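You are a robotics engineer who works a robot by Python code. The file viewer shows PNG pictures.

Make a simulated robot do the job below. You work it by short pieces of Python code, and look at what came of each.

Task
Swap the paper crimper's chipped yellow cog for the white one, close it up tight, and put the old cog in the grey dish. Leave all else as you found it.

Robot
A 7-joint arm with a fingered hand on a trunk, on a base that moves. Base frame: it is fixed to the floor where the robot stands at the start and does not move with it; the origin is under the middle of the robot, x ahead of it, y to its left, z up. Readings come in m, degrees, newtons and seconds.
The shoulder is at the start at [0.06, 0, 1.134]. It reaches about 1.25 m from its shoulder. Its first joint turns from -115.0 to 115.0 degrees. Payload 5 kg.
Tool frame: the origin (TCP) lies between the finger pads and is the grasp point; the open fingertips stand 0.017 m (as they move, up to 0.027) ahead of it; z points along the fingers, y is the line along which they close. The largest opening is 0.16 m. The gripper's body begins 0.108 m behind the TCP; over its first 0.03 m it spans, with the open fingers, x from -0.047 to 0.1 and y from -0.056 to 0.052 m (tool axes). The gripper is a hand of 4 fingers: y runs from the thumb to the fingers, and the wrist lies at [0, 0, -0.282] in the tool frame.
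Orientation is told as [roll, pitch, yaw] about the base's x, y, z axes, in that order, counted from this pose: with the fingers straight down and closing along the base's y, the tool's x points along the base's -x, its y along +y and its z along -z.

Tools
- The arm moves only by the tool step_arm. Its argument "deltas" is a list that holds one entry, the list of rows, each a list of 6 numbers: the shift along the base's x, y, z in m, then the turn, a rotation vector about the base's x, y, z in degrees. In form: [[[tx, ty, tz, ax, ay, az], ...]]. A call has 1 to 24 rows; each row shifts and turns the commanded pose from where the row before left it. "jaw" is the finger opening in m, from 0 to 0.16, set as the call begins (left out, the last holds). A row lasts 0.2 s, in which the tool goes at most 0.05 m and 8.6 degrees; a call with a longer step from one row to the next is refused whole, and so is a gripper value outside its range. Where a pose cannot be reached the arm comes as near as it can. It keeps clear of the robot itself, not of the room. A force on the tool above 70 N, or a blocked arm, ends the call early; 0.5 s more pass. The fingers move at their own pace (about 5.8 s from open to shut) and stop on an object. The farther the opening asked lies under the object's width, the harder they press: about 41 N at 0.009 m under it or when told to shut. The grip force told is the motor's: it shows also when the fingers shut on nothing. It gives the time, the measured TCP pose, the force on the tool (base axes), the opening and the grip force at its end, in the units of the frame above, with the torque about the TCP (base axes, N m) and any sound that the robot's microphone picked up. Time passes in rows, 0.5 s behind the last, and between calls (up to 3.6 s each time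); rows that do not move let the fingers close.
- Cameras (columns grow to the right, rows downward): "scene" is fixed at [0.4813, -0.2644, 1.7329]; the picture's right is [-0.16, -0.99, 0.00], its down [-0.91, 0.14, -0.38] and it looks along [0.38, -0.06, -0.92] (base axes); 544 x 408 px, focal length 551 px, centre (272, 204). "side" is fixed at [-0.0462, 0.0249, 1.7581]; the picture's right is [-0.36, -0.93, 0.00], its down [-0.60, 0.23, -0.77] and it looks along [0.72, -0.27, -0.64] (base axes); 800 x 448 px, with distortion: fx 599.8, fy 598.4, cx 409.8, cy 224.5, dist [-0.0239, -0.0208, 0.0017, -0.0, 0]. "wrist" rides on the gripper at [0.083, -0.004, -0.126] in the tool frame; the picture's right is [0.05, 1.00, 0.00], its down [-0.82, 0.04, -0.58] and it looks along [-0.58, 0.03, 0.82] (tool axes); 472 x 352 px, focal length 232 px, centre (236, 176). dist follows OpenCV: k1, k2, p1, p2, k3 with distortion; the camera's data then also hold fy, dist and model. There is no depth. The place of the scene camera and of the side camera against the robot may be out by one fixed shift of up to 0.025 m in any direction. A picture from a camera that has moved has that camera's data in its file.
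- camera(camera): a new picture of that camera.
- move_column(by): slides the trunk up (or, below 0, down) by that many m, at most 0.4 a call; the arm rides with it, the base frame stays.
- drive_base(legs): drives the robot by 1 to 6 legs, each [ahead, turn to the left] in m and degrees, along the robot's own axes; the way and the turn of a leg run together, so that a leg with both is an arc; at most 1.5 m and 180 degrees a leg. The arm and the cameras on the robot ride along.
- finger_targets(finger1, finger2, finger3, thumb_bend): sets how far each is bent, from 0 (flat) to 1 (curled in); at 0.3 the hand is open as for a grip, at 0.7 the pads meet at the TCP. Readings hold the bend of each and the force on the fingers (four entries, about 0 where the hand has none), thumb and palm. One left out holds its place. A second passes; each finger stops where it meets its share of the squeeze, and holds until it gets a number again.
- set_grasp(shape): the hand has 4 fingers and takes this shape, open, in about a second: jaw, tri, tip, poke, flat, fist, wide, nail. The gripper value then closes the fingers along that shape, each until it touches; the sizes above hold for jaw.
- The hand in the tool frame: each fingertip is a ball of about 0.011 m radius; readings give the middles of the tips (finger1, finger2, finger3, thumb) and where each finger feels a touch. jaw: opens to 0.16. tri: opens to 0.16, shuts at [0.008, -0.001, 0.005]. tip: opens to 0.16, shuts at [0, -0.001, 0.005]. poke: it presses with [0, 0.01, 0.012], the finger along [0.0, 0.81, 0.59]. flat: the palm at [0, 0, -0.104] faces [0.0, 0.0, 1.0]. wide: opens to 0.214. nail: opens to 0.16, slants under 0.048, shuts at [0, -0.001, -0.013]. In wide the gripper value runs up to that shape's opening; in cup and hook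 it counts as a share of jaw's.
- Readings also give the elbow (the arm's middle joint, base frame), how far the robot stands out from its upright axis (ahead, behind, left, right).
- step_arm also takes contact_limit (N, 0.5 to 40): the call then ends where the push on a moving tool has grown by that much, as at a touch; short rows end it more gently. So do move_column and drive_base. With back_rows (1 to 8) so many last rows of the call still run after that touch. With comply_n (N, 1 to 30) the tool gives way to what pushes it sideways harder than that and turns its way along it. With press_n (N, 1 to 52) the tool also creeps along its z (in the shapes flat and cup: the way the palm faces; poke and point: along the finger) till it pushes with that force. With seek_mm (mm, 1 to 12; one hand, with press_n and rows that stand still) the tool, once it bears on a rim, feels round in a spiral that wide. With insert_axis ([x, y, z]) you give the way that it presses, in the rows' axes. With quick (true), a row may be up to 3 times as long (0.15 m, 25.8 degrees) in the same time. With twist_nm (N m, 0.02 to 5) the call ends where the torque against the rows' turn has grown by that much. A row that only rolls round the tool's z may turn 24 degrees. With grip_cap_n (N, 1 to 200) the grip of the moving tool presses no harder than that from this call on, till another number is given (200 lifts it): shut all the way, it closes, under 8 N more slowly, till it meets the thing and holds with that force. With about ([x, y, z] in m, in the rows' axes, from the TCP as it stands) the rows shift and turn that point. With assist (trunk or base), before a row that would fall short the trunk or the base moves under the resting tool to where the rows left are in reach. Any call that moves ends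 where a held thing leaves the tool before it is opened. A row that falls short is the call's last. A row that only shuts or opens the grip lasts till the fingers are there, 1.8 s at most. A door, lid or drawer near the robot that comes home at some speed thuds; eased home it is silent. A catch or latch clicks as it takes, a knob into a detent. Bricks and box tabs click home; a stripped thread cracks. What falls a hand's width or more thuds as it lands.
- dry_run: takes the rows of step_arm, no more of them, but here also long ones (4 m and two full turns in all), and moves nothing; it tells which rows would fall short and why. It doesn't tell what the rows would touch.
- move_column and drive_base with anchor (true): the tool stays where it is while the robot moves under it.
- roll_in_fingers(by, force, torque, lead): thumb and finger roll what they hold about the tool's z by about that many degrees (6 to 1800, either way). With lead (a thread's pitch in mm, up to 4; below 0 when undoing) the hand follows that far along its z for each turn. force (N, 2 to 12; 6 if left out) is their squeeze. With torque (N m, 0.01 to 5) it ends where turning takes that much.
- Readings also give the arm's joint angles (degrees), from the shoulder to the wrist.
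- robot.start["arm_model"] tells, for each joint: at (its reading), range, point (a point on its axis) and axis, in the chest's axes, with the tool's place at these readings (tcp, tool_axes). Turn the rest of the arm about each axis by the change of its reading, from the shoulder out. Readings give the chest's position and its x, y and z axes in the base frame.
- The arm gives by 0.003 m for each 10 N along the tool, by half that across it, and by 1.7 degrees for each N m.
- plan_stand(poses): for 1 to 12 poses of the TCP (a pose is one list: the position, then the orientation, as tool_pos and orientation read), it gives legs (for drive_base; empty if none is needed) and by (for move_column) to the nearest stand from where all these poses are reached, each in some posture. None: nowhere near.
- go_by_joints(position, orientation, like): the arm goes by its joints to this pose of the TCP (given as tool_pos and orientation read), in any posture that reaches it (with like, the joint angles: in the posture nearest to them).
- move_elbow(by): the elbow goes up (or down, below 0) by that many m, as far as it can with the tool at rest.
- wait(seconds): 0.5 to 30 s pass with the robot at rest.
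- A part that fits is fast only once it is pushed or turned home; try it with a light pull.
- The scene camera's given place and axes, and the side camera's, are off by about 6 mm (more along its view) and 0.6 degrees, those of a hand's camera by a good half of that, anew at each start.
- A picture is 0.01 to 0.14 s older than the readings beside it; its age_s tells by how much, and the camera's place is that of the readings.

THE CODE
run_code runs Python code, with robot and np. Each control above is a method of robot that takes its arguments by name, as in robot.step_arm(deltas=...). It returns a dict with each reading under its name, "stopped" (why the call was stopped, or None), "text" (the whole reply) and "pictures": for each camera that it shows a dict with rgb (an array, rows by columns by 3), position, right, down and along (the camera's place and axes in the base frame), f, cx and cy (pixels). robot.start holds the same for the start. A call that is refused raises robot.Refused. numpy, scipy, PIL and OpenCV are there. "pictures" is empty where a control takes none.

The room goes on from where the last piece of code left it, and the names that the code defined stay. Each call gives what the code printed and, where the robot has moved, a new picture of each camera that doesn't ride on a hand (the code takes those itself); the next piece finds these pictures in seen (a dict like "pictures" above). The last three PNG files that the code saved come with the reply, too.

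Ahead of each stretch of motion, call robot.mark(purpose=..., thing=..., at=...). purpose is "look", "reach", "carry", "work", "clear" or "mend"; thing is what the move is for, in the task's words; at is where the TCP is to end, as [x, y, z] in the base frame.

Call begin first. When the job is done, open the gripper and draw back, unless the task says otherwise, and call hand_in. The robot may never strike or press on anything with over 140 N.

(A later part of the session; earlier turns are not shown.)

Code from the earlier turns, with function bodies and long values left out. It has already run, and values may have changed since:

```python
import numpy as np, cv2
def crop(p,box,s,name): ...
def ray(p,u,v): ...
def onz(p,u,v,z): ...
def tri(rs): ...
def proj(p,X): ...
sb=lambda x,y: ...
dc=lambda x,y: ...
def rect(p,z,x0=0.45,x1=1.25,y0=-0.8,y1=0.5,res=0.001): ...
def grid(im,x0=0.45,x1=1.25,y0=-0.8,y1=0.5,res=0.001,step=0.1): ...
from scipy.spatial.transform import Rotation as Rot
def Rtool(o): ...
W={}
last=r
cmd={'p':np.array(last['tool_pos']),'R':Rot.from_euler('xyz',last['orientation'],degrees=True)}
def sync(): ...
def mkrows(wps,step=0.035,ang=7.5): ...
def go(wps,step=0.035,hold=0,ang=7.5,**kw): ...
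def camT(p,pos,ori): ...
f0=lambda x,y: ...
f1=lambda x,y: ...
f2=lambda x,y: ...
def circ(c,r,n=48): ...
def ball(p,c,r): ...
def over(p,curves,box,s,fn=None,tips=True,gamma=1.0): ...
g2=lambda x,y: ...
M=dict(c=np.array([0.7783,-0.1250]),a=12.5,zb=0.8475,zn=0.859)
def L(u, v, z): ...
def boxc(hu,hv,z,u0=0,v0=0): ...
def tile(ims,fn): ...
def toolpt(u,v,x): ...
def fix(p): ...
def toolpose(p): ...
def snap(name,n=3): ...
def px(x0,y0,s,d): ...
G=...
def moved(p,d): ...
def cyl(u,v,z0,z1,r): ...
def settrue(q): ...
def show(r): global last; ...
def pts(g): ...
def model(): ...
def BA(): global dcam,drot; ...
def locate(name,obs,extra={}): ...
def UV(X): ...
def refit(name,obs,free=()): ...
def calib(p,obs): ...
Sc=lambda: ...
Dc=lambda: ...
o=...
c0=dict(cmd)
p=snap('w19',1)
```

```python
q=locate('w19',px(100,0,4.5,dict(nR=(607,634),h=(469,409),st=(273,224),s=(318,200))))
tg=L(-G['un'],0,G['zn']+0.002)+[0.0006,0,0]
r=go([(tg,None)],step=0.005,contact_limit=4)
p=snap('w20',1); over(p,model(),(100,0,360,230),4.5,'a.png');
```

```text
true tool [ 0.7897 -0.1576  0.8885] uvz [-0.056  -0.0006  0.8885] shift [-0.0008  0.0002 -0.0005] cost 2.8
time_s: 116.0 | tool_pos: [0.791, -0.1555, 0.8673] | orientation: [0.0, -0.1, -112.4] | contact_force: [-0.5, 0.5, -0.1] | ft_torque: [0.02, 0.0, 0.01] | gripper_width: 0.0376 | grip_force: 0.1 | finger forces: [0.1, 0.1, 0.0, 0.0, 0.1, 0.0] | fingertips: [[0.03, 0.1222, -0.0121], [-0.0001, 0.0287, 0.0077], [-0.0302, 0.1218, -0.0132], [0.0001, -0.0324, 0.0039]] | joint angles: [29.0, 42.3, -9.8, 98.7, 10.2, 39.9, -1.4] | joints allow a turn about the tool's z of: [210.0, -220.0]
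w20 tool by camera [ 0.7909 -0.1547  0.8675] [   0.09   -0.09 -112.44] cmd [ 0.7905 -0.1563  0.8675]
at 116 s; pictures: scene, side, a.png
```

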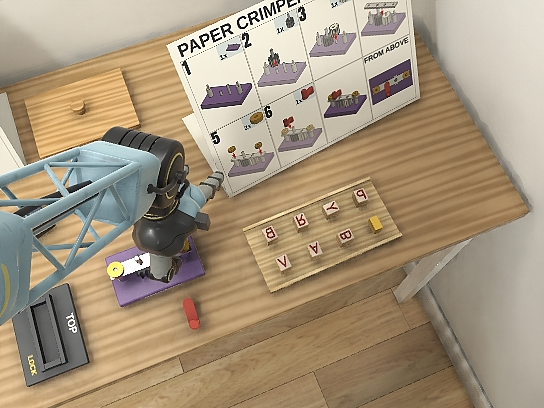

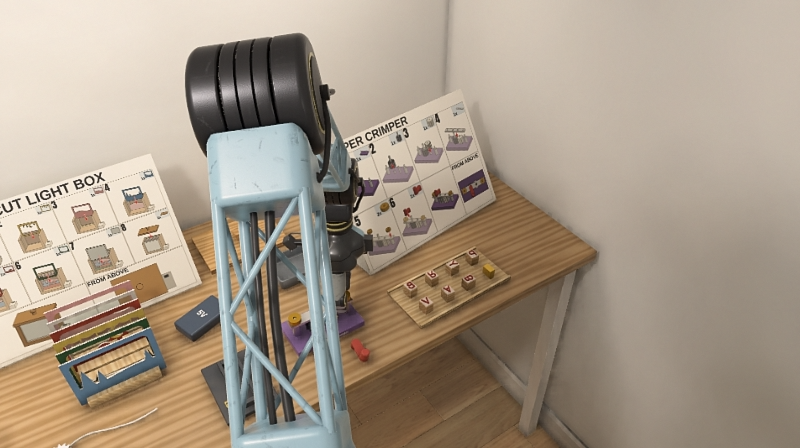

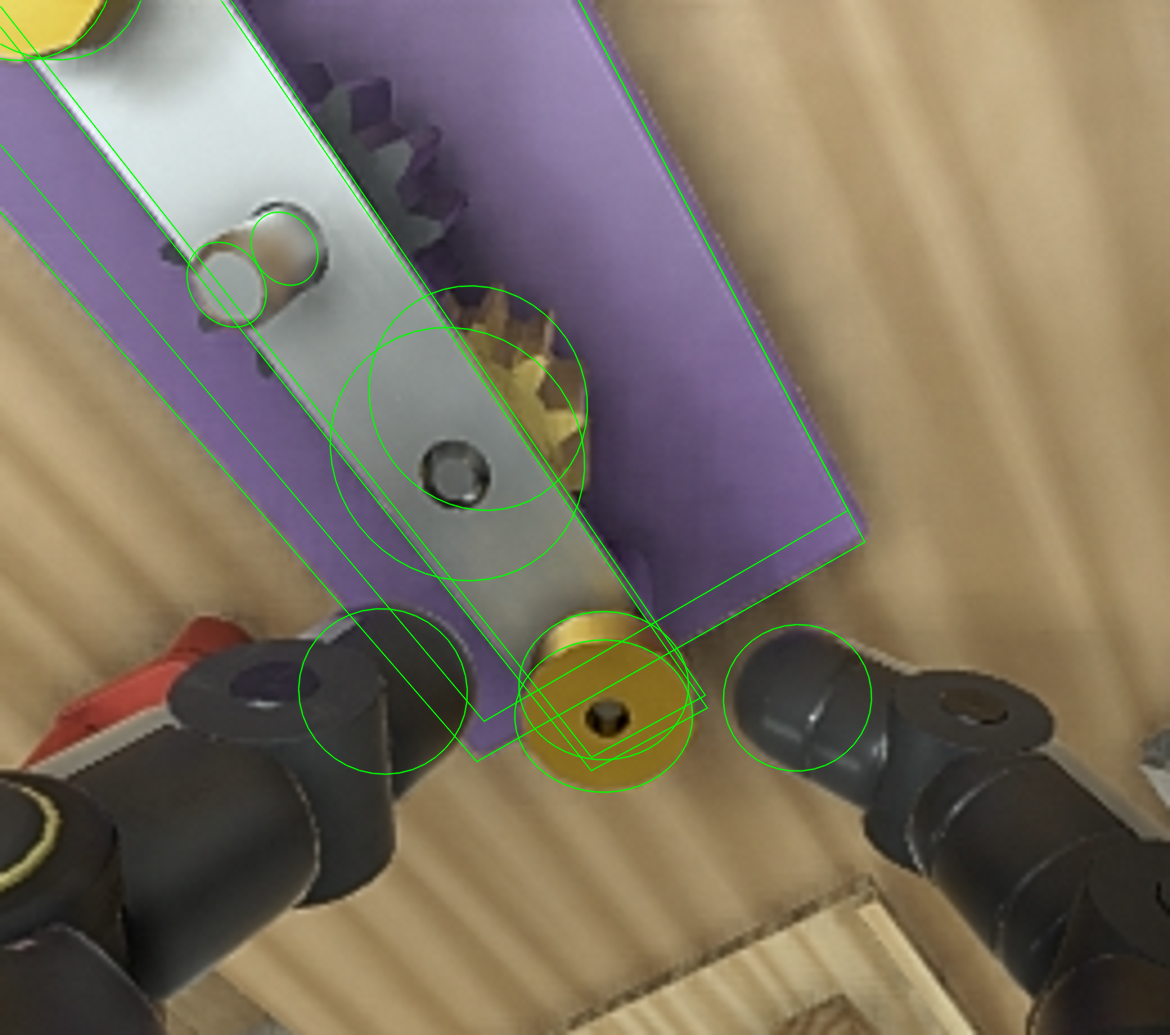

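```python
q=locate('w20',px(100,0,4.5,dict(nR=(607,718),h=(455,474),st=(229,287))))
def brief(r):
    global last; last=r
    ex=[l for l in r['text'].split('\n') if l.startswith(('heard','stopped','touch','mean'))]
    print('t',r['time_s'],r['tool_pos'],r['orientation'],'F',r['contact_force'],'T',r['ft_torque'],'w',r['gripper_width'],'ff',[r['finger forces'][i] for i in (0,1,2,4)],*ex)
def turn(deg,dz=0,per=12,hold=0,dxy=(0,0),**kw):
    n=max(1,int(np.ceil(abs(deg)/per)))
    r=robot.step_arm(deltas=[[[dxy[0]/n,dxy[1]/n,dz/n,0,0,deg/n]]*n+[[0]*6]*hold],**kw); brief(r)
    if r['stopped']: sync()
    else: cmd['p']=cmd['p']+[dxy[0],dxy[1],dz]; cmd['R']=Rot.from_euler('z',deg,degrees=True)*cmd['R']
    return r
def grip(j,cap=None,n=1):
    kw={} if cap is None else dict(grip_cap_n=cap)
    r=robot.step_arm(deltas=[[[0]*6]*n],jaw=j,**kw); brief(r); return r
robot.mark(purpose="work",thing="right thumb nut",at=list(tg))
grip(0.016,10); print(last['fingertips'])
p=snap('w21',1); a=over(p,[],(180,110,290,200),6,tips=False)
turn(72,twist_nm=0.3); print(last['joint angles'],last['fingertips'])
p=snap('w22',1); tile([a,over(p,[],(180,110,290,200),6,tips=False)],'b.png'); over(p,model(),(100,0,360,230),4.5,'a.png');
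```

```text
true tool [ 0.7906 -0.1545  0.8678] uvz [-0.0532  0.0011  0.8678] shift [-0.0002  0.0002  0.0002] cost 2.3
t 117.4 [0.7913, -0.1555, 0.8668] [-0.1, -0.1, -112.4] F [1.0, -1.0, -0.6] T [-0.01, 0.02, 0.03] w 0.023 ff [0.1, 5.2, 0.0, 5.2] mean force: [0.23, -0.41, 0.04] touch: [-, [-0.0011, 0.0135, 0.0059], -, [0.0007, -0.0142, 0.0058]]
[[0.0299, 0.1131, -0.0053], [0.0001, 0.0215, 0.0059], [-0.0297, 0.1126, -0.0044], [-0.0003, -0.0244, 0.0044]]
w21 tool by camera [ 0.7912 -0.1547  0.867 ] [   0.05   -0.09 -112.39] cmd [ 0.7906 -0.1545  0.8678]
t 119.1 [0.7901, -0.1564, 0.8673] [0.0, -0.2, -40.5] F [-0.9, -0.9, 0.9] T [-0.01, -0.01, -0.05] w 0.0227 ff [0.1, 9.0, 0.0, 9.2] touch: [-, [0.0006, 0.0131, 0.0072], -, [0.0001, -0.0141, 0.0043]]
[42.1, 42.1, 8.1, 98.8, -8.7, 39.5, -58.6] [[0.0301, 0.0958, 0.0053], [0.0004, 0.0196, 0.0061], [-0.0294, 0.0956, 0.0041], [-0.0003, -0.0244, 0.0044]]
w22 tool by camera [ 0.792  -0.1552  0.8676] [  0.02  -0.24 -40.54] cmd [ 0.7906 -0.1545  0.8678]
at 119 s; pictures: scene, side, b.png, a.png
```

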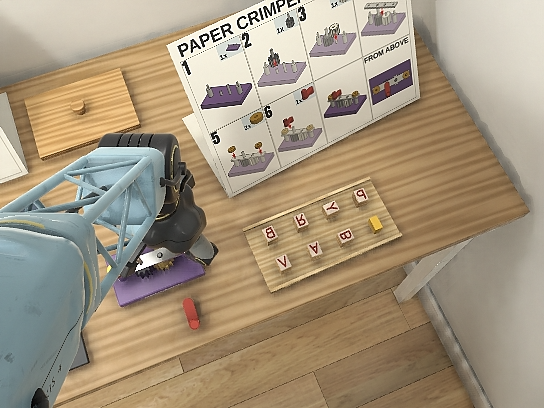

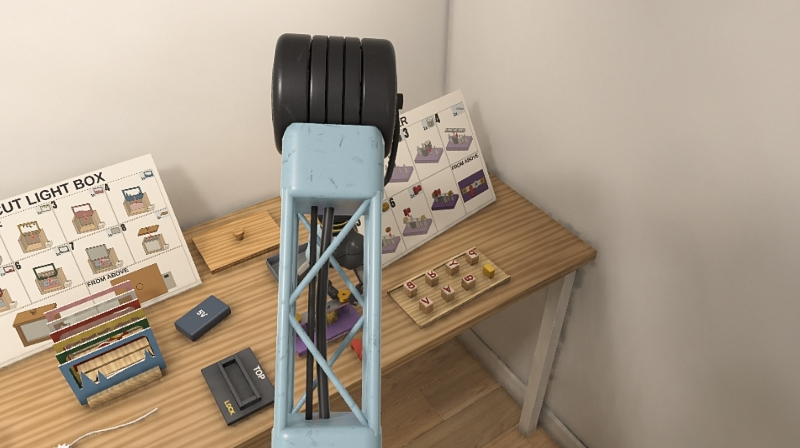

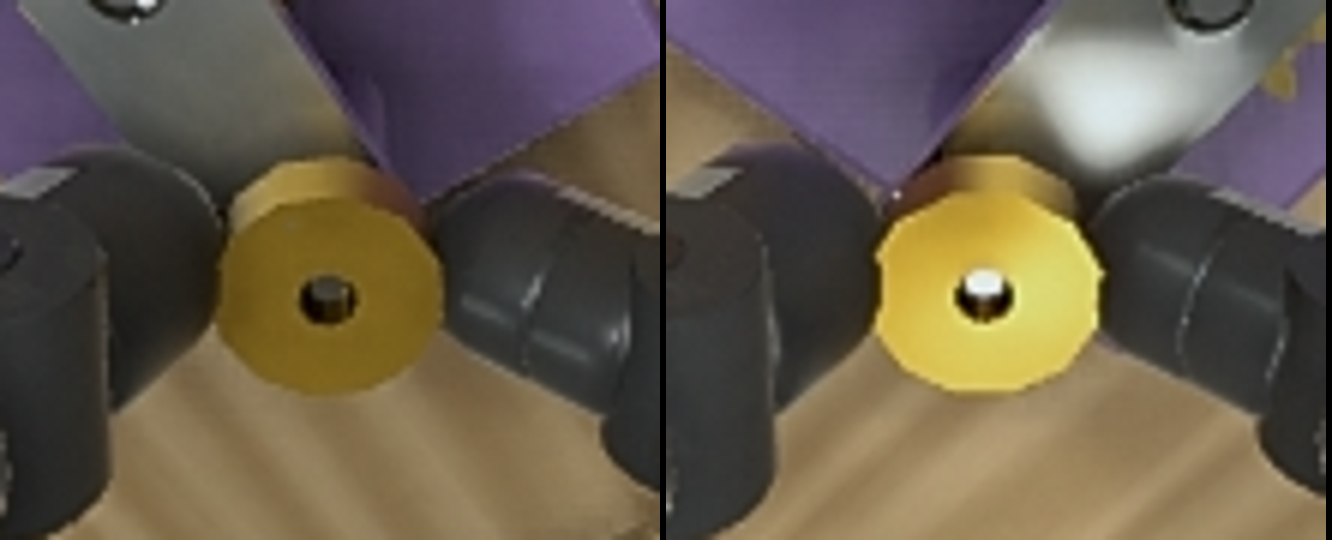

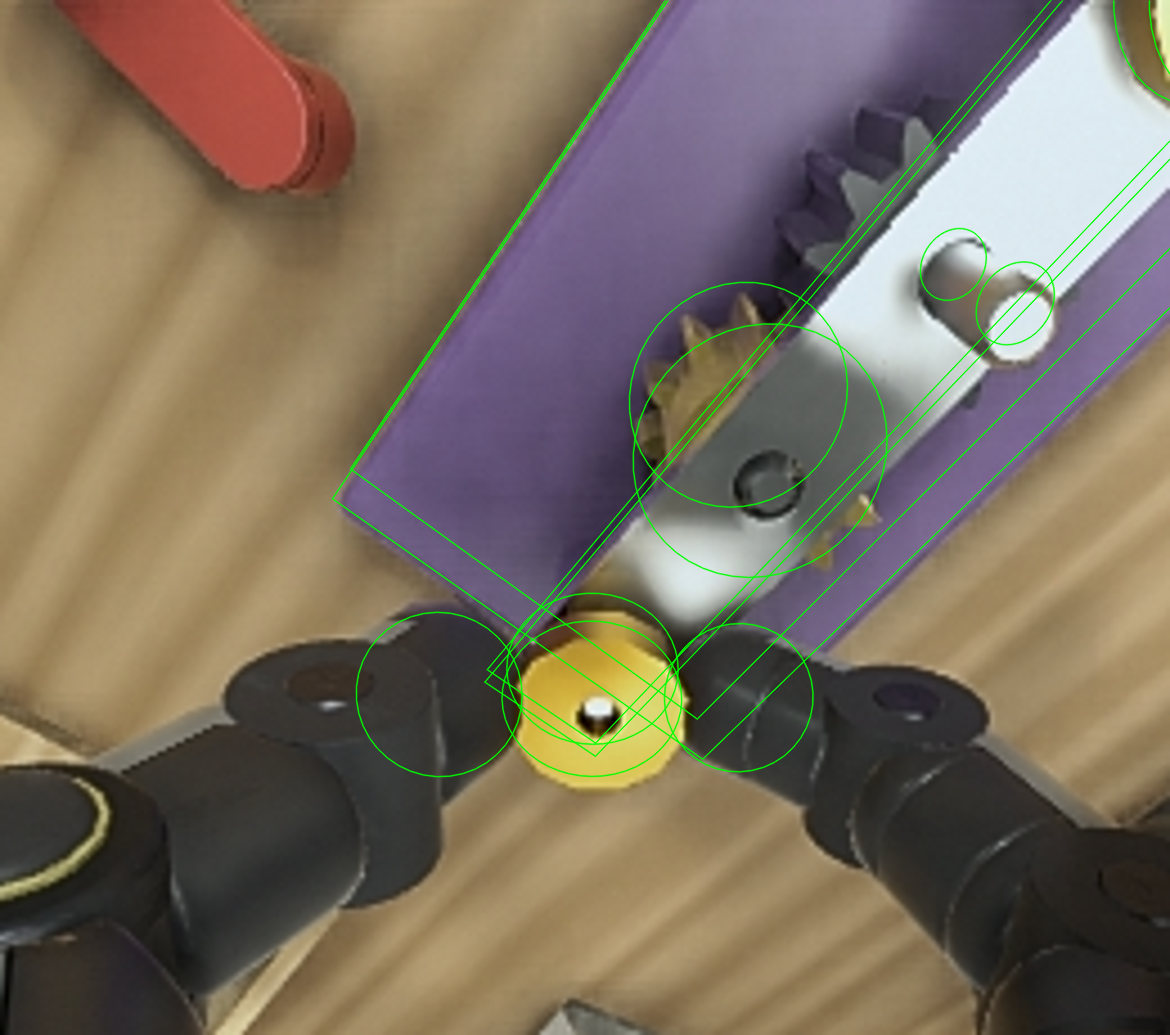

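```python
ims=[over(W['w22'],[],(205,125,265,185),7,tips=False)]
def stroke(deg,dz=0,op=0.034,cl=0.016,cap=None,back=None,dxy=(0,0),tw=0.3):
    grip(op)
    r=turn(-(deg if back is None else back),per=20,dxy=dxy)
    if r['stopped']: return r
    grip(cl,cap)
    return turn(deg,dz=dz,per=16,twist_nm=tw)
for i in range(4):
    r=stroke(80,dz=0.0002,back=76 if i==0 else None,dxy=(0,-0.0007) if i==0 else (0,0))
    p=snap('s%d'%i,1)
    if i%2: ims.append(over(p,[],(205,125,265,185),7,tips=False))
    if r['stopped'] or np.linalg.norm(r['contact_force'])>6: break
tile(ims,'b.png'); over(p,model(),(100,0,360,230),4.5,'a.png');
```

```text
t 120.7 [0.7903, -0.1568, 0.867] [-0.1, -0.2, -40.7] F [-1.5, -0.1, -0.6] T [0.0, -0.01, -0.02] w 0.0343 ff [0.0, 0.1, 0.0, 0.1] mean force: [-0.08, 0.16, 0.49]
t 122.0 [0.7905, -0.1564, 0.8657] [0.1, 0.2, -116.9] F [0.1, -0.2, 0.3] T [0.0, -0.02, -0.01] w 0.0343 ff [0.0, 0.0, 0.0, 0.0]
t 123.4 [0.7904, -0.1563, 0.8657] [0.0, 0.1, -116.5] F [-0.3, -0.5, 0.4] T [-0.02, 0.04, 0.03] w 0.0258 ff [0.0, 3.5, 0.1, 3.8] mean force: [0.02, -0.16, 0.65] touch: [-, [0.0001, 0.0138, 0.0063], -, [0.0019, -0.016, 0.008]]
t 124.9 [0.7903, -0.1566, 0.8659] [-0.1, -0.2, -36.5] F [0.1, -0.2, 0.9] T [-0.02, -0.03, -0.09] w 0.0232 ff [0.0, 11.7, 0.1, 9.7] touch: [-, [0.0014, 0.0154, 0.0087], -, [-0.0006, -0.0141, 0.006]]
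s0 tool by camera [ 0.7898 -0.1553  0.8681] [ -0.17  -0.2  -36.49] cmd [ 0.7906 -0.1552  0.868 ]
t 126.5 [0.79, -0.1567, 0.8653] [0.1, -0.2, -36.8] F [0.1, 0.0, 0.0] T [0.01, 0.03, 0.01] w 0.0337 ff [0.1, 0.1, 0.1, 0.0] mean force: [0.43, 0.24, 1.11]
t 127.8 [0.791, -0.1581, 0.8656] [-0.1, 0.2, -116.7] F [0.7, -0.1, -0.7] T [-0.02, 0.02, 0.0] w 0.0347 ff [0.0, 0.0, 0.0, 0.1]
t 129.2 [0.7917, -0.1573, 0.8664] [0.1, 0.1, -116.5] F [-1.2, -0.2, 1.6] T [0.0, -0.03, 0.04] w 0.0234 ff [0.0, 4.4, 0.1, 4.3] mean force: [0.24, -0.28, 0.72] touch: [-, [-0.0008, 0.0134, 0.0097], -, [0.0023, -0.0163, 0.0075]]
t 130.7 [0.7921, -0.157, 0.8667] [0.1, -0.2, -36.5] F [2.1, 2.2, 1.3] T [0.06, -0.01, -0.09] w 0.0215 ff [0.0, 11.1, 0.1, 9.3] touch: [-, [0.0017, 0.0127, 0.0065], -, [-0.0007, -0.0139, 0.0062]]
s1 tool by camera [ 0.792  -0.1573  0.8671] [  0.1   -0.23 -36.45] cmd [ 0.7906 -0.1552  0.8682]
t 132.3 [0.7919, -0.1578, 0.8663] [0.1, -0.2, -36.7] F [0.7, -0.4, -0.2] T [0.0, -0.03, 0.03] w 0.035 ff [0.0, 0.1, 0.0, 0.0] mean force: [0.26, 0.74, 0.81]
t 133.6 [0.7916, -0.1576, 0.8665] [0.1, 0.2, -116.9] F [-1.2, 0.0, 0.2] T [0.01, -0.03, -0.01] w 0.035 ff [0.0, 0.0, 0.0, 0.0]
t 135.0 [0.7917, -0.1576, 0.8665] [0.2, 0.0, -116.4] F [0.3, -0.4, 0.9] T [0.01, 0.01, 0.01] w 0.0245 ff [0.0, 4.9, 0.0, 4.8] mean force: [0.21, 0.04, 0.58] touch: [-, [-0.0014, 0.0132, 0.008], -, [0.0022, -0.0159, 0.0065]]
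t 136.5 [0.7917, -0.1568, 0.866] [0.1, 0.0, -36.5] F [1.2, 0.6, 0.6] T [0.03, -0.03, -0.11] w 0.0231 ff [0.1, 10.5, 0.1, 8.7] touch: [-, [0.0006, 0.0141, 0.0078], -, [0.0003, -0.0137, 0.0062]]
s2 tool by camera [ 0.7916 -0.1556  0.8681] [ -0.04  -0.02 -36.41] cmd [ 0.7906 -0.1552  0.8684]
t 138.1 [0.7916, -0.157, 0.8658] [0.1, -0.1, -36.5] F [0.2, -0.3, 0.2] T [-0.02, 0.04, 0.01] w 0.034 ff [0.0, 0.0, 0.0, 0.0] mean force: [0.28, 0.07, 0.75]
t 139.3 [0.791, -0.1562, 0.8662] [0.0, 0.2, -116.9] F [-0.3, -0.4, 0.4] T [0.0, -0.01, -0.03] w 0.034 ff [0.1, 0.0, 0.1, 0.0]
t 140.7 [0.7913, -0.1566, 0.8667] [0.2, 0.2, -116.4] F [0.9, -1.0, 2.2] T [0.0, 0.02, 0.06] w 0.0245 ff [0.0, 4.9, 0.0, 4.6] mean force: [0.01, -0.09, 0.8] touch: [-, [-0.0021, 0.0142, 0.0095], -, [0.0025, -0.0172, 0.0089]]
t 142.2 [0.7907, -0.1558, 0.8674] [0.0, -0.2, -36.5] F [1.1, 1.4, 1.5] T [0.0, -0.05, -0.09] w 0.0228 ff [0.0, 10.7, 0.0, 9.6] touch: [-, [0.0014, 0.0139, 0.0085], -, [0.0, -0.0145, 0.0064]]
s3 tool by camera [ 0.7901 -0.1561  0.8678] [  0.04  -0.14 -36.56] cmd [ 0.7906 -0.1552  0.8686]
at 142 s; pictures: scene, side, b.png, a.png
```

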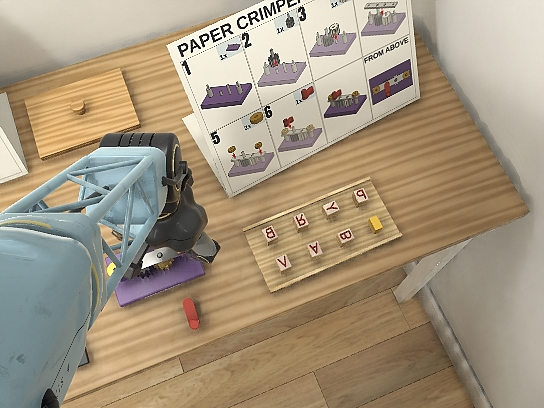

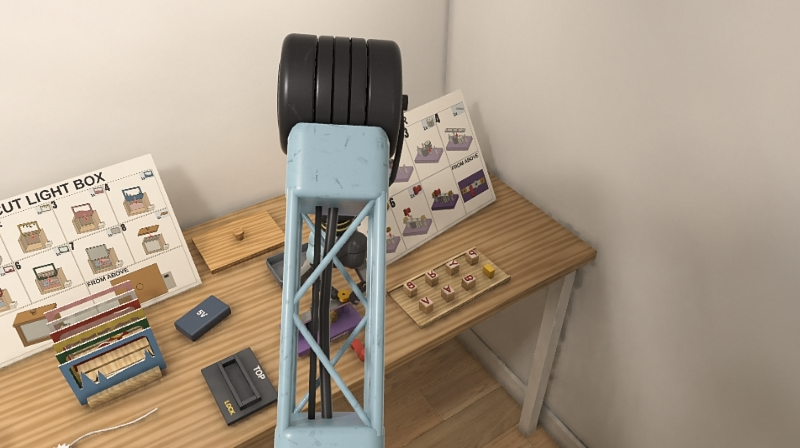

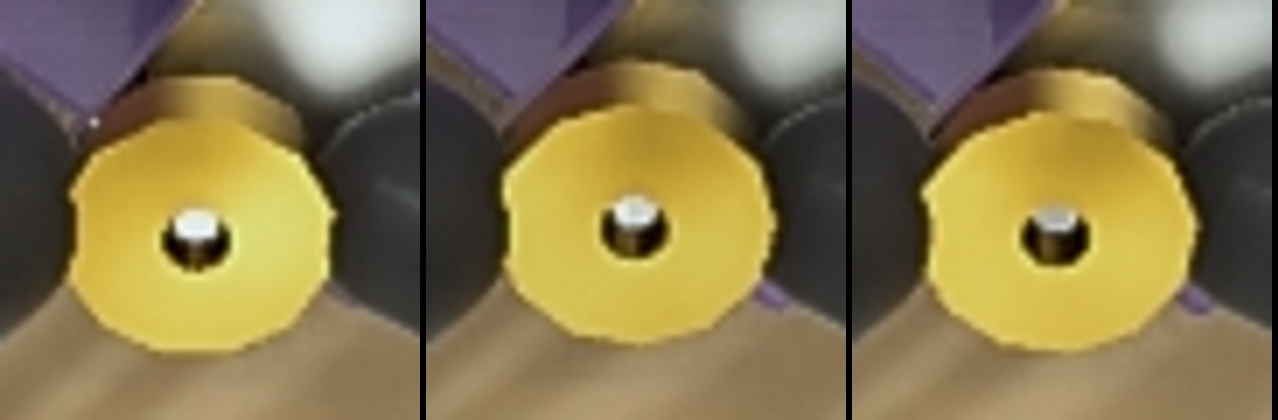

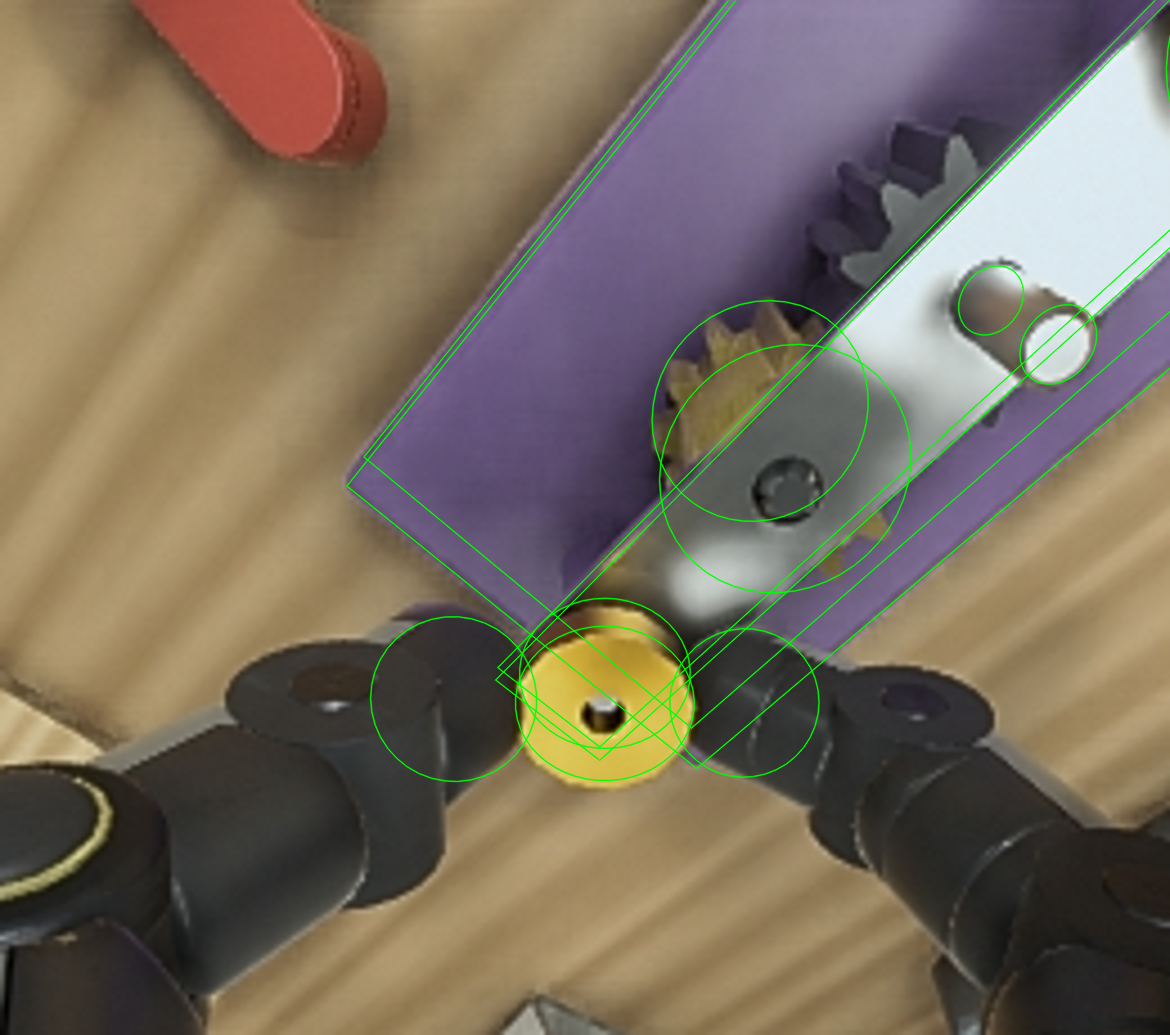

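```python
def quiet(r):
    global last; last=r
    ex=[l for l in r['text'].split('\n') if l.startswith(('heard','stopped'))]
    if ex or np.linalg.norm(r['contact_force'])>4: brief(r)
def turnq(deg,dz=0,per=20,hold=0,dxy=(0,0),**kw):
    n=max(1,int(np.ceil(abs(deg)/per)))
    r=robot.step_arm(deltas=[[[dxy[0]/n,dxy[1]/n,dz/n,0,0,deg/n]]*n+[[0]*6]*hold],**kw); quiet(r)
    if r['stopped']: sync()
    else: cmd['p']=cmd['p']+[dxy[0],dxy[1],dz]; cmd['R']=Rot.from_euler('z',deg,degrees=True)*cmd['R']
    return r
def gripq(j,cap=None,n=1):
    kw={} if cap is None else dict(grip_cap_n=cap)
    r=robot.step_arm(deltas=[[[0]*6]*n],jaw=j,**kw); quiet(r); return r
def yaw(): return cmd['R'].as_euler('xyz',degrees=True)[2]
def rel(): return (yaw()-(G['a']-90)+180)%360-180
def stroke(a0,a1,dzb=0,dzf=0,op=0.034,cl=0.016,cap=None,dxy=(0,0),tw=0.3,hold=3,per=16):
    gripq(op)
    r=turnq(a0-rel(),dz=dzb,dxy=dxy)
    if r['stopped']: return r
    gripq(cl,cap)
    return turn(a1-a0,dz=dzf,per=per,twist_nm=tw,hold=hold)
ims=[]
for i in range(2):
    r=stroke(-43,43,dzb=0.001 if i==0 else -0.0017,dzf=0.002)
    p=snap('s%d'%i,1); ims.append(over(p,[],(205,120,265,180),7,tips=False))
    if r['stopped'] or np.linalg.norm(r['contact_force'][:2])>6: break
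print(r.keys())
tile(ims,'b.png'); over(p,model(),(100,0,360,230),4.5,'a.png');
```

```text
t 148.9 [0.7905, -0.1569, 0.8679] [0.1, -0.6, -33.6] F [2.1, 0.1, -1.7] T [-0.01, -0.06, -0.15] w 0.0226 ff [0.1, 10.9, 0.1, 7.2] mean force: [1.14, 0.87, -1.28] touch: [-, [0.0031, 0.0152, 0.0114], -, [0.0006, -0.0131, 0.0037]]
s0 tool by camera [ 0.7912 -0.1568  0.8691] [  0.06  -0.47 -33.62] cmd [ 0.7906 -0.1552  0.8716]
t 155.5 [0.7907, -0.1567, 0.8688] [0.3, 0.0, -33.8] F [2.5, -0.1, -1.3] T [-0.01, -0.11, -0.1] w 0.0235 ff [0.1, 10.3, 0.0, 6.2] mean force: [3.43, 0.44, -0.96] touch: [-, [0.0033, 0.0162, 0.0117], -, [0.0007, -0.0124, 0.003]]
s1 tool by camera [ 0.7908 -0.1569  0.8702] [  0.33  -0.13 -33.76] cmd [ 0.7906 -0.1552  0.8719]
dict_keys(['stopped', 'text', 'time_s', 'tool_pos', 'orientation', 'contact_force', 'mean force', 'ft_torque', 'gripper_width', 'grip_force', 'shape', 'bend', 'finger forces', 'fingertips', 'touch', 'joint angles', 'elbow', "joints allow a turn about the tool's z of", 'trunk travel left (down, up)', 'robot x, y, heading', 'stands out', 'chest position', 'chest axes', 'pictures'])
at 156 s; pictures: scene, side, b.png, a.png
```

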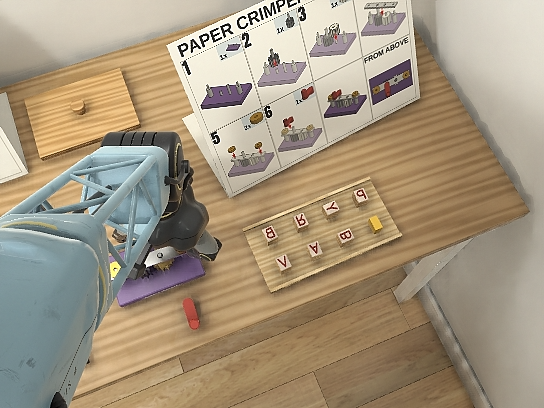

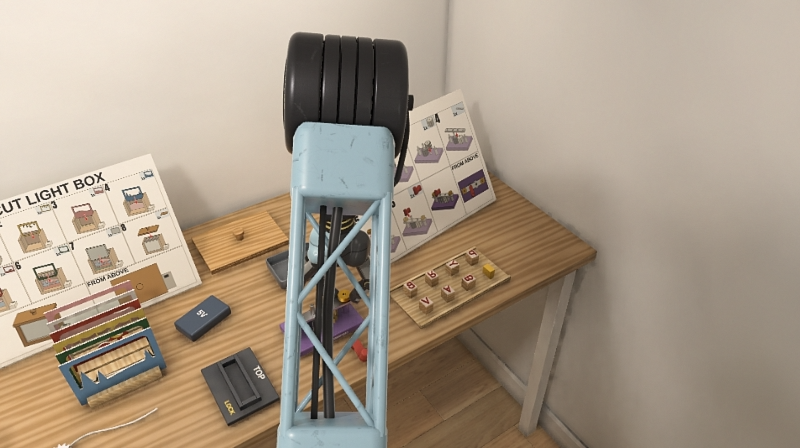

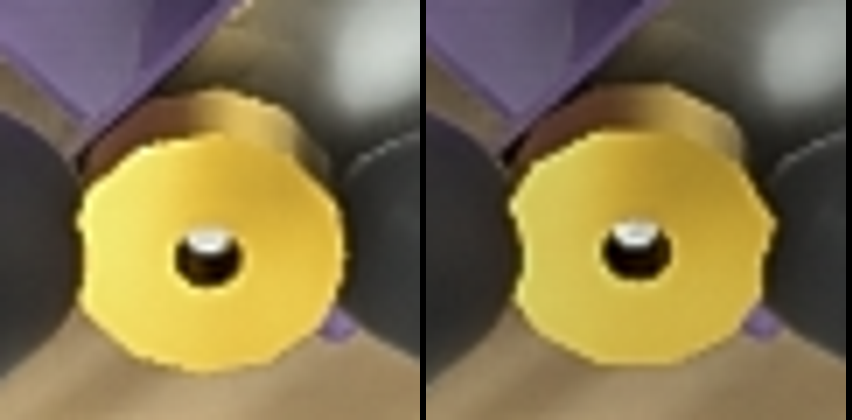

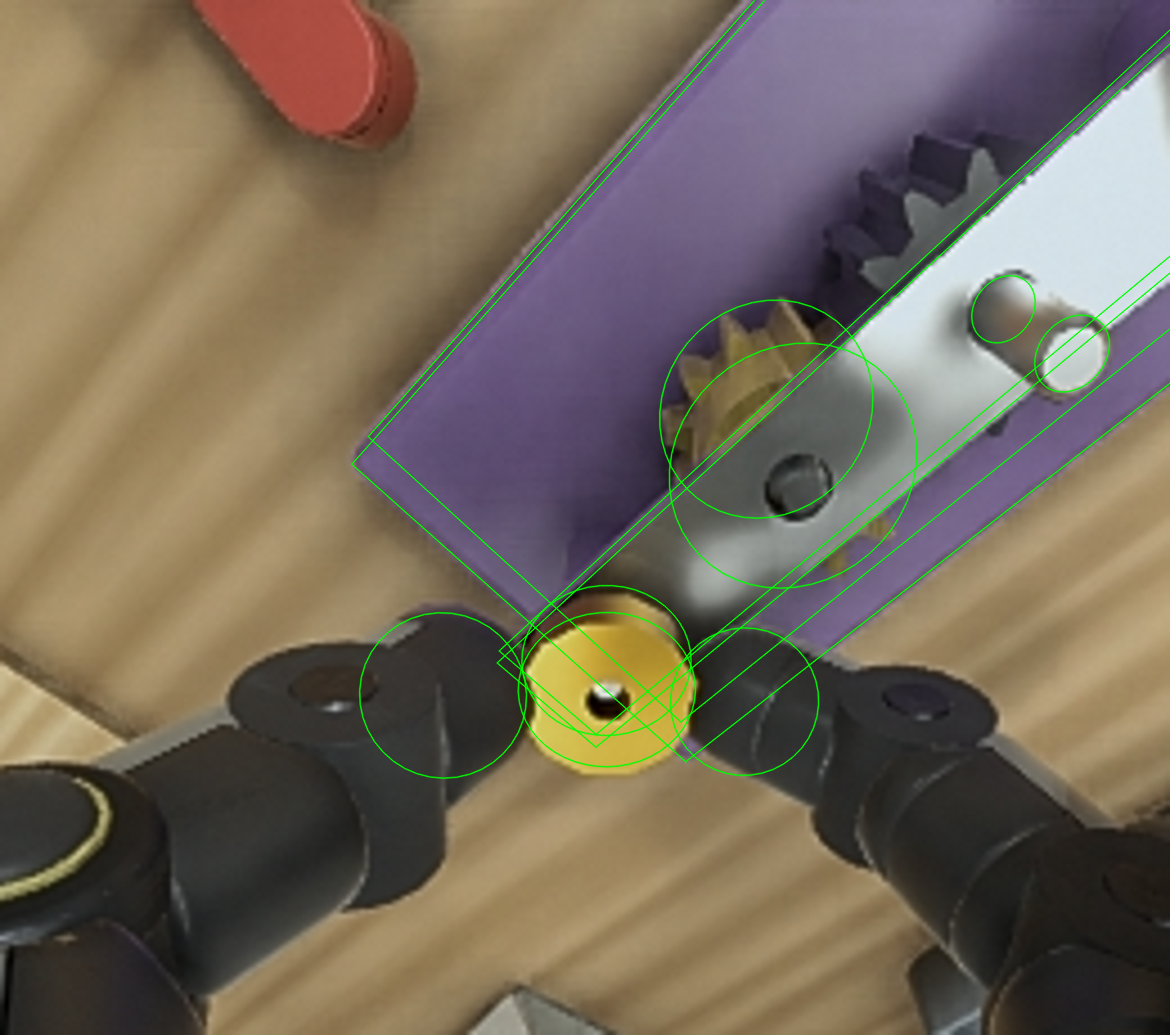

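```python
ims=[]
for i in range(3):
    r=stroke(-37,35,dzb=-0.003 if i==0 else -0.0023,dzf=0.0025)
    p=snap('s%d'%i,1); ims.append(over(p,[],(205,120,265,180),7,tips=False))
    if r['stopped'] or np.linalg.norm(r['contact_force'][:2])>6 or r['mean force'][2]>-0.7 or 'heard' in r['text']: break
tile(ims,'b.png'); over(p,model(),(100,0,360,230),4.5,'a.png');
```

```text
t 161.9 [0.7893, -0.1566, 0.867] [0.0, -0.1, -41.5] F [-1.0, 4.4, -1.7] T [0.06, -0.04, -0.05] w 0.023 ff [0.0, 9.3, 0.1, 6.8] mean force: [-0.03, 2.73, -2.48] touch: [-, [0.0006, 0.0126, 0.0058], -, [-0.0014, -0.0125, 0.004]]
s0 tool by camera [ 0.7888 -0.1563  0.8681] [  0.03  -0.05 -41.47] cmd [ 0.7906 -0.1552  0.8714]
t 168.9 [0.7909, -0.156, 0.8668] [0.1, 0.0, -41.5] F [-0.3, 0.0, -1.3] T [0.04, 0.02, -0.03] w 0.022 ff [0.0, 8.7, 0.1, 7.7] mean force: [0.04, 0.73, -0.63] touch: [-, [-0.0004, 0.0117, 0.0064], -, [0.0002, -0.0135, 0.0043]]
s1 tool by camera [ 0.7896 -0.1561  0.868 ] [  0.02  -0.12 -41.68] cmd [ 0.7906 -0.1552  0.8716]
at 169 s; pictures: scene, side, b.png, a.png
```

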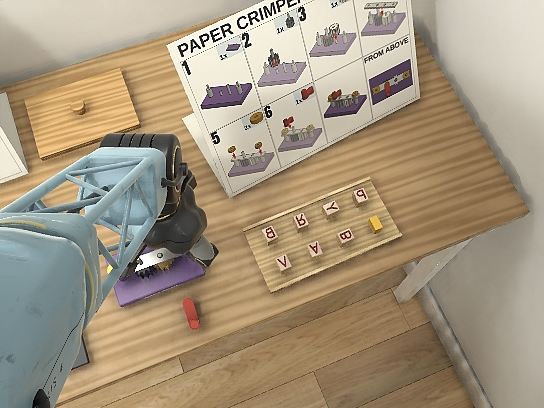

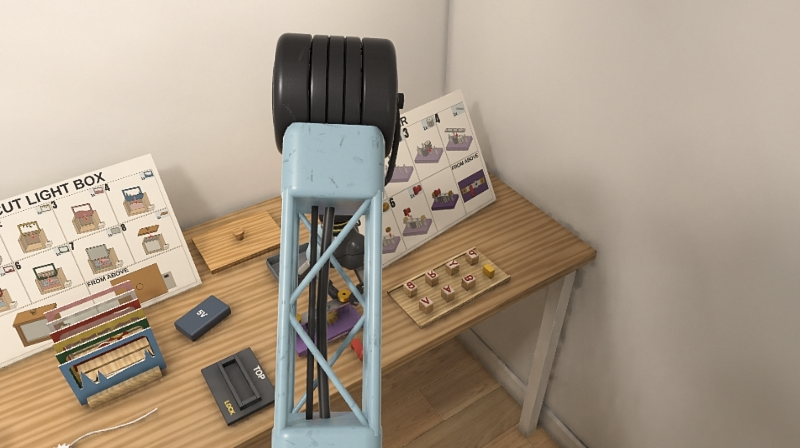

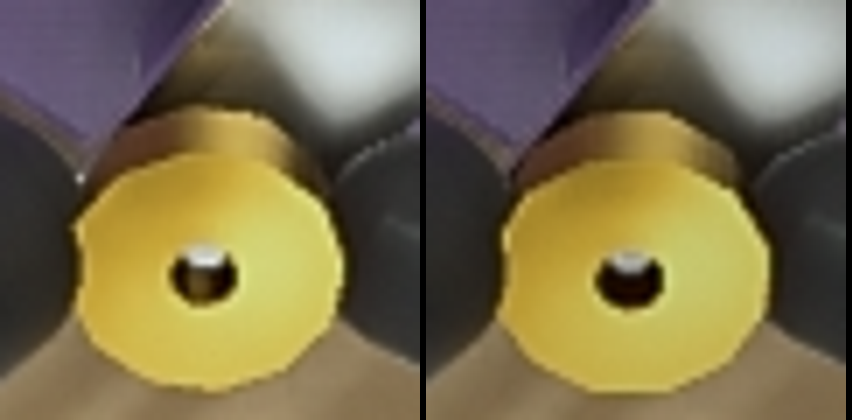

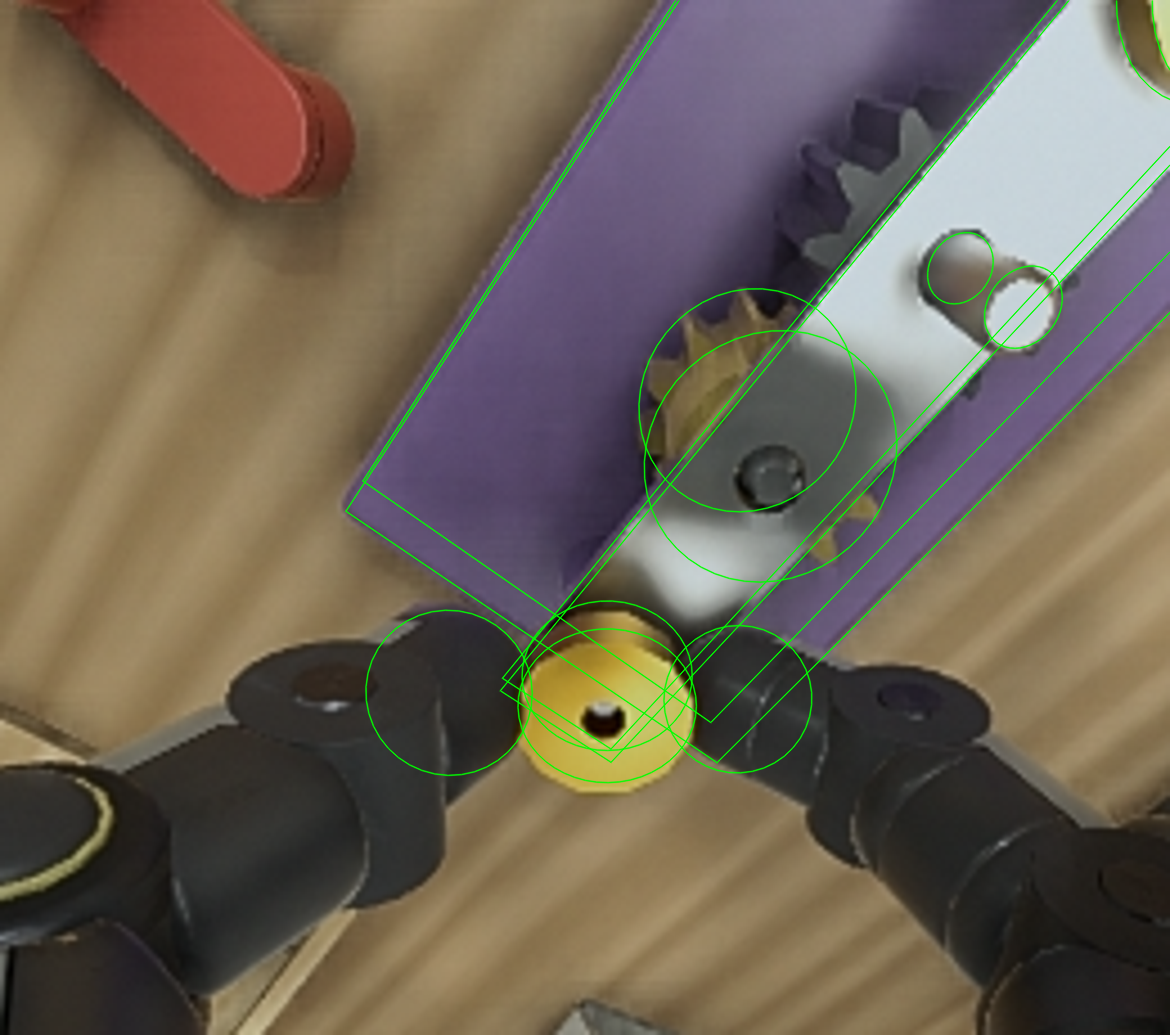

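```python
settrue(p)
r=go([(cmd['p']+[0,0,0.014],None)],step=0.002,contact_limit=4)
p=snap('w23',1); over(p,model(),(100,0,360,230),4.5,'a.png');
```

```text
time_s: 170.0 | tool_pos: [0.7905, -0.1566, 0.8689] | orientation: [0.1, 0.0, -41.5] | contact_force: [-0.5, 0.6, 1.8] | ft_torque: [0.06, -0.01, 0.03] | gripper_width: 0.0221 | grip_force: 9.8 | finger forces: [0.0, 9.2, 0.0, 0.1, 8.9, 0.0] | fingertips: [[0.0297, 0.0965, 0.0039], [-0.0002, 0.0196, 0.0067], [-0.0298, 0.0951, 0.005], [-0.0002, -0.0232, 0.0031]] | touch: [-, [-0.0001, 0.0115, 0.0062], -, [0.0007, -0.0126, 0.0032]] | joint angles: [42.2, 41.9, 8.0, 98.8, -8.4, 39.7, -57.7] | joints allow a turn about the tool's z of: [280.0, -150.0] | stopped in row 3: the force on the tool changed by as much as was asked; the commanded pose now lies on the row's line, as far along as the tool got
w23 tool by camera [ 0.7895 -0.1564  0.8703] [  0.01  -0.18 -41.6 ] cmd [ 0.7905 -0.1566  0.8689]
at 170 s; pictures: scene, side, a.png
```

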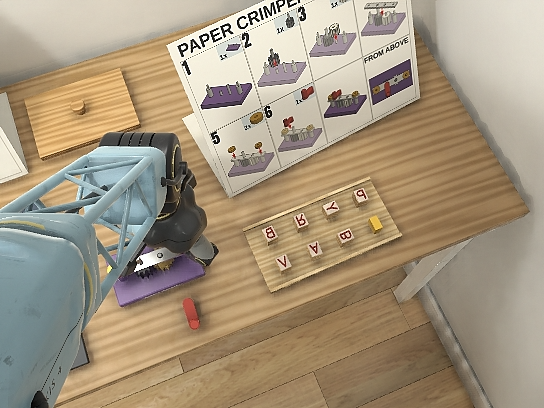

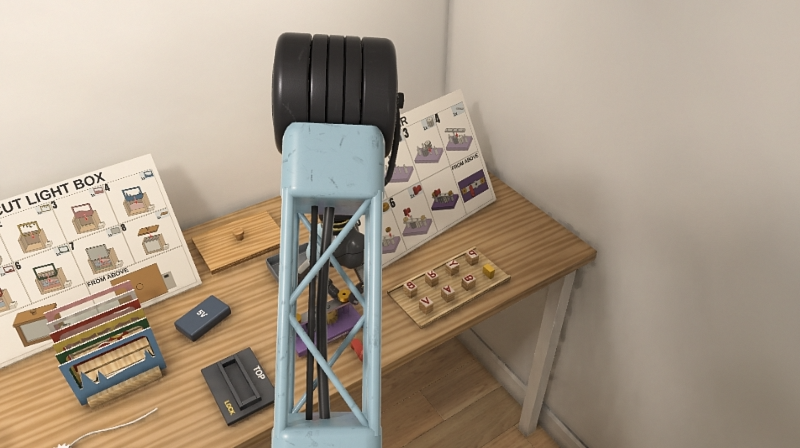

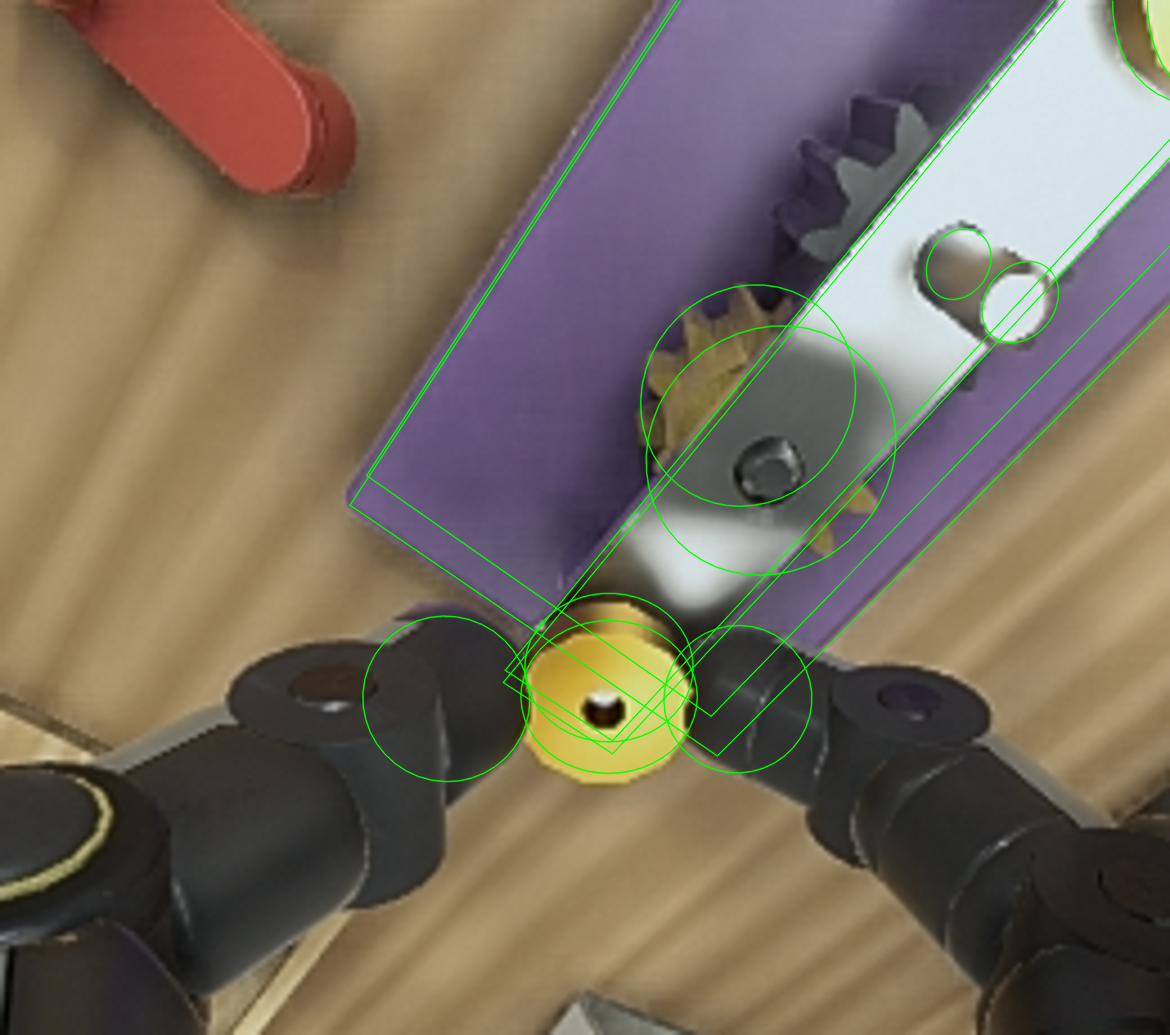

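```python
def holecrop(p,c,h=8,s=18):
    x,y=int(round(c[0])),int(round(c[1])); im=p['rgb'][y-h:y+h,x-h:x+h]
    return cv2.resize(im,None,fx=s,fy=s,interpolation=cv2.INTER_CUBIC)
p=snap('w23',4)
tile([holecrop(W['w11'],(236.4,156.7)),holecrop(W['w20'],(234.9,159.5)),holecrop(W['w22'],(233,159)),holecrop(p,(234,157.7))],'a.png')
q=refit('w23',px(100,0,4.5,dict(nR=(604,709),h=(768,471),st=(1015,307),FR=(344,497))),free=('nR',))
```

```text
w23 tool by camera [ 0.7895 -0.1564  0.8703] [  0.01  -0.18 -41.6 ] cmd [ 0.7905 -0.1566  0.8689]
crimper [ 0.7774 -0.1036 12.5807] dz 0.0005 rise [0.0033] cost 3.1 tool uvz [-0.0543  0.0004  0.8709]
at 170 s; pictures: a.png
```

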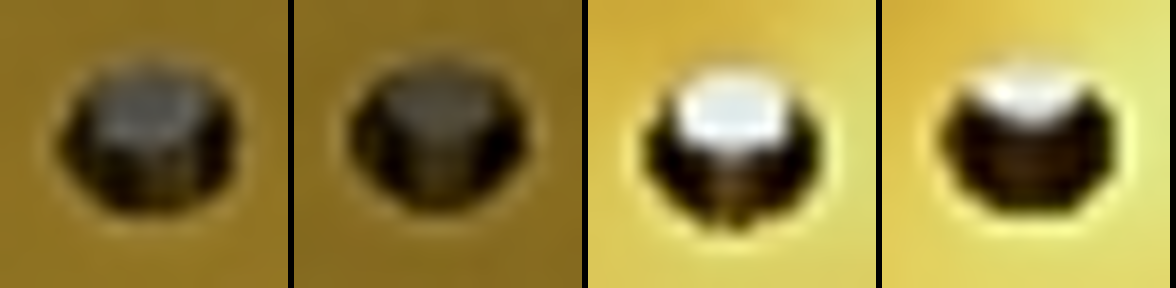

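```python
G.update(cx=0.7773,cy=-0.1033,a=13.2);M.update(c=np.array([G['cx'],G['cy']]),a=G['a'])
show(robot.set_grasp(shape='nail'))
r=turn(-37-rel(),per=6,jaw=0.034,hold=3); print(r['fingertips'])
p=snap('w24',1); over(p,model(),(100,80,360,230),4.5,'a.png');
```

```text
time_s: 170.9 | tool_pos: [0.7901, -0.157, 0.8683] | orientation: [0.0, 0.0, -41.8] | contact_force: [0.4, 0.0, 0.0] | ft_torque: [-0.01, 0.01, -0.01] | gripper_width: 0.1594 | grip_force: 0.0 | finger forces: [0.0, 0.0, 0.1, 0.1, 0.0, 0.0] | fingertips: [[0.0306, 0.1229, -0.0128], [-0.0003, 0.0867, 0.0067], [-0.0302, 0.1225, -0.013], [0.0, -0.0869, 0.0062]] | joint angles: [42.2, 42.0, 8.0, 98.8, -8.4, 39.7, -57.7]
t 174.7 [0.791, -0.1577, 0.869] [-0.1, 0.1, -113.9] F [0.1, 0.3, 0.7] T [-0.04, -0.02, -0.01] w 0.0344 ff [0.0, 0.0, 0.1, 0.0] mean force: [-0.18, -0.04, -0.02]
[[0.0299, 0.1223, -0.0117], [-0.0002, 0.0271, -0.0121], [-0.0297, 0.1202, -0.0096], [0.0008, -0.0306, -0.0148]]
w24 tool by camera [ 0.7903 -0.1561  0.8697] [  -0.02    0.02 -113.81] cmd [ 0.7896 -0.1565  0.8709]
at 175 s; pictures: scene, side, a.png
```

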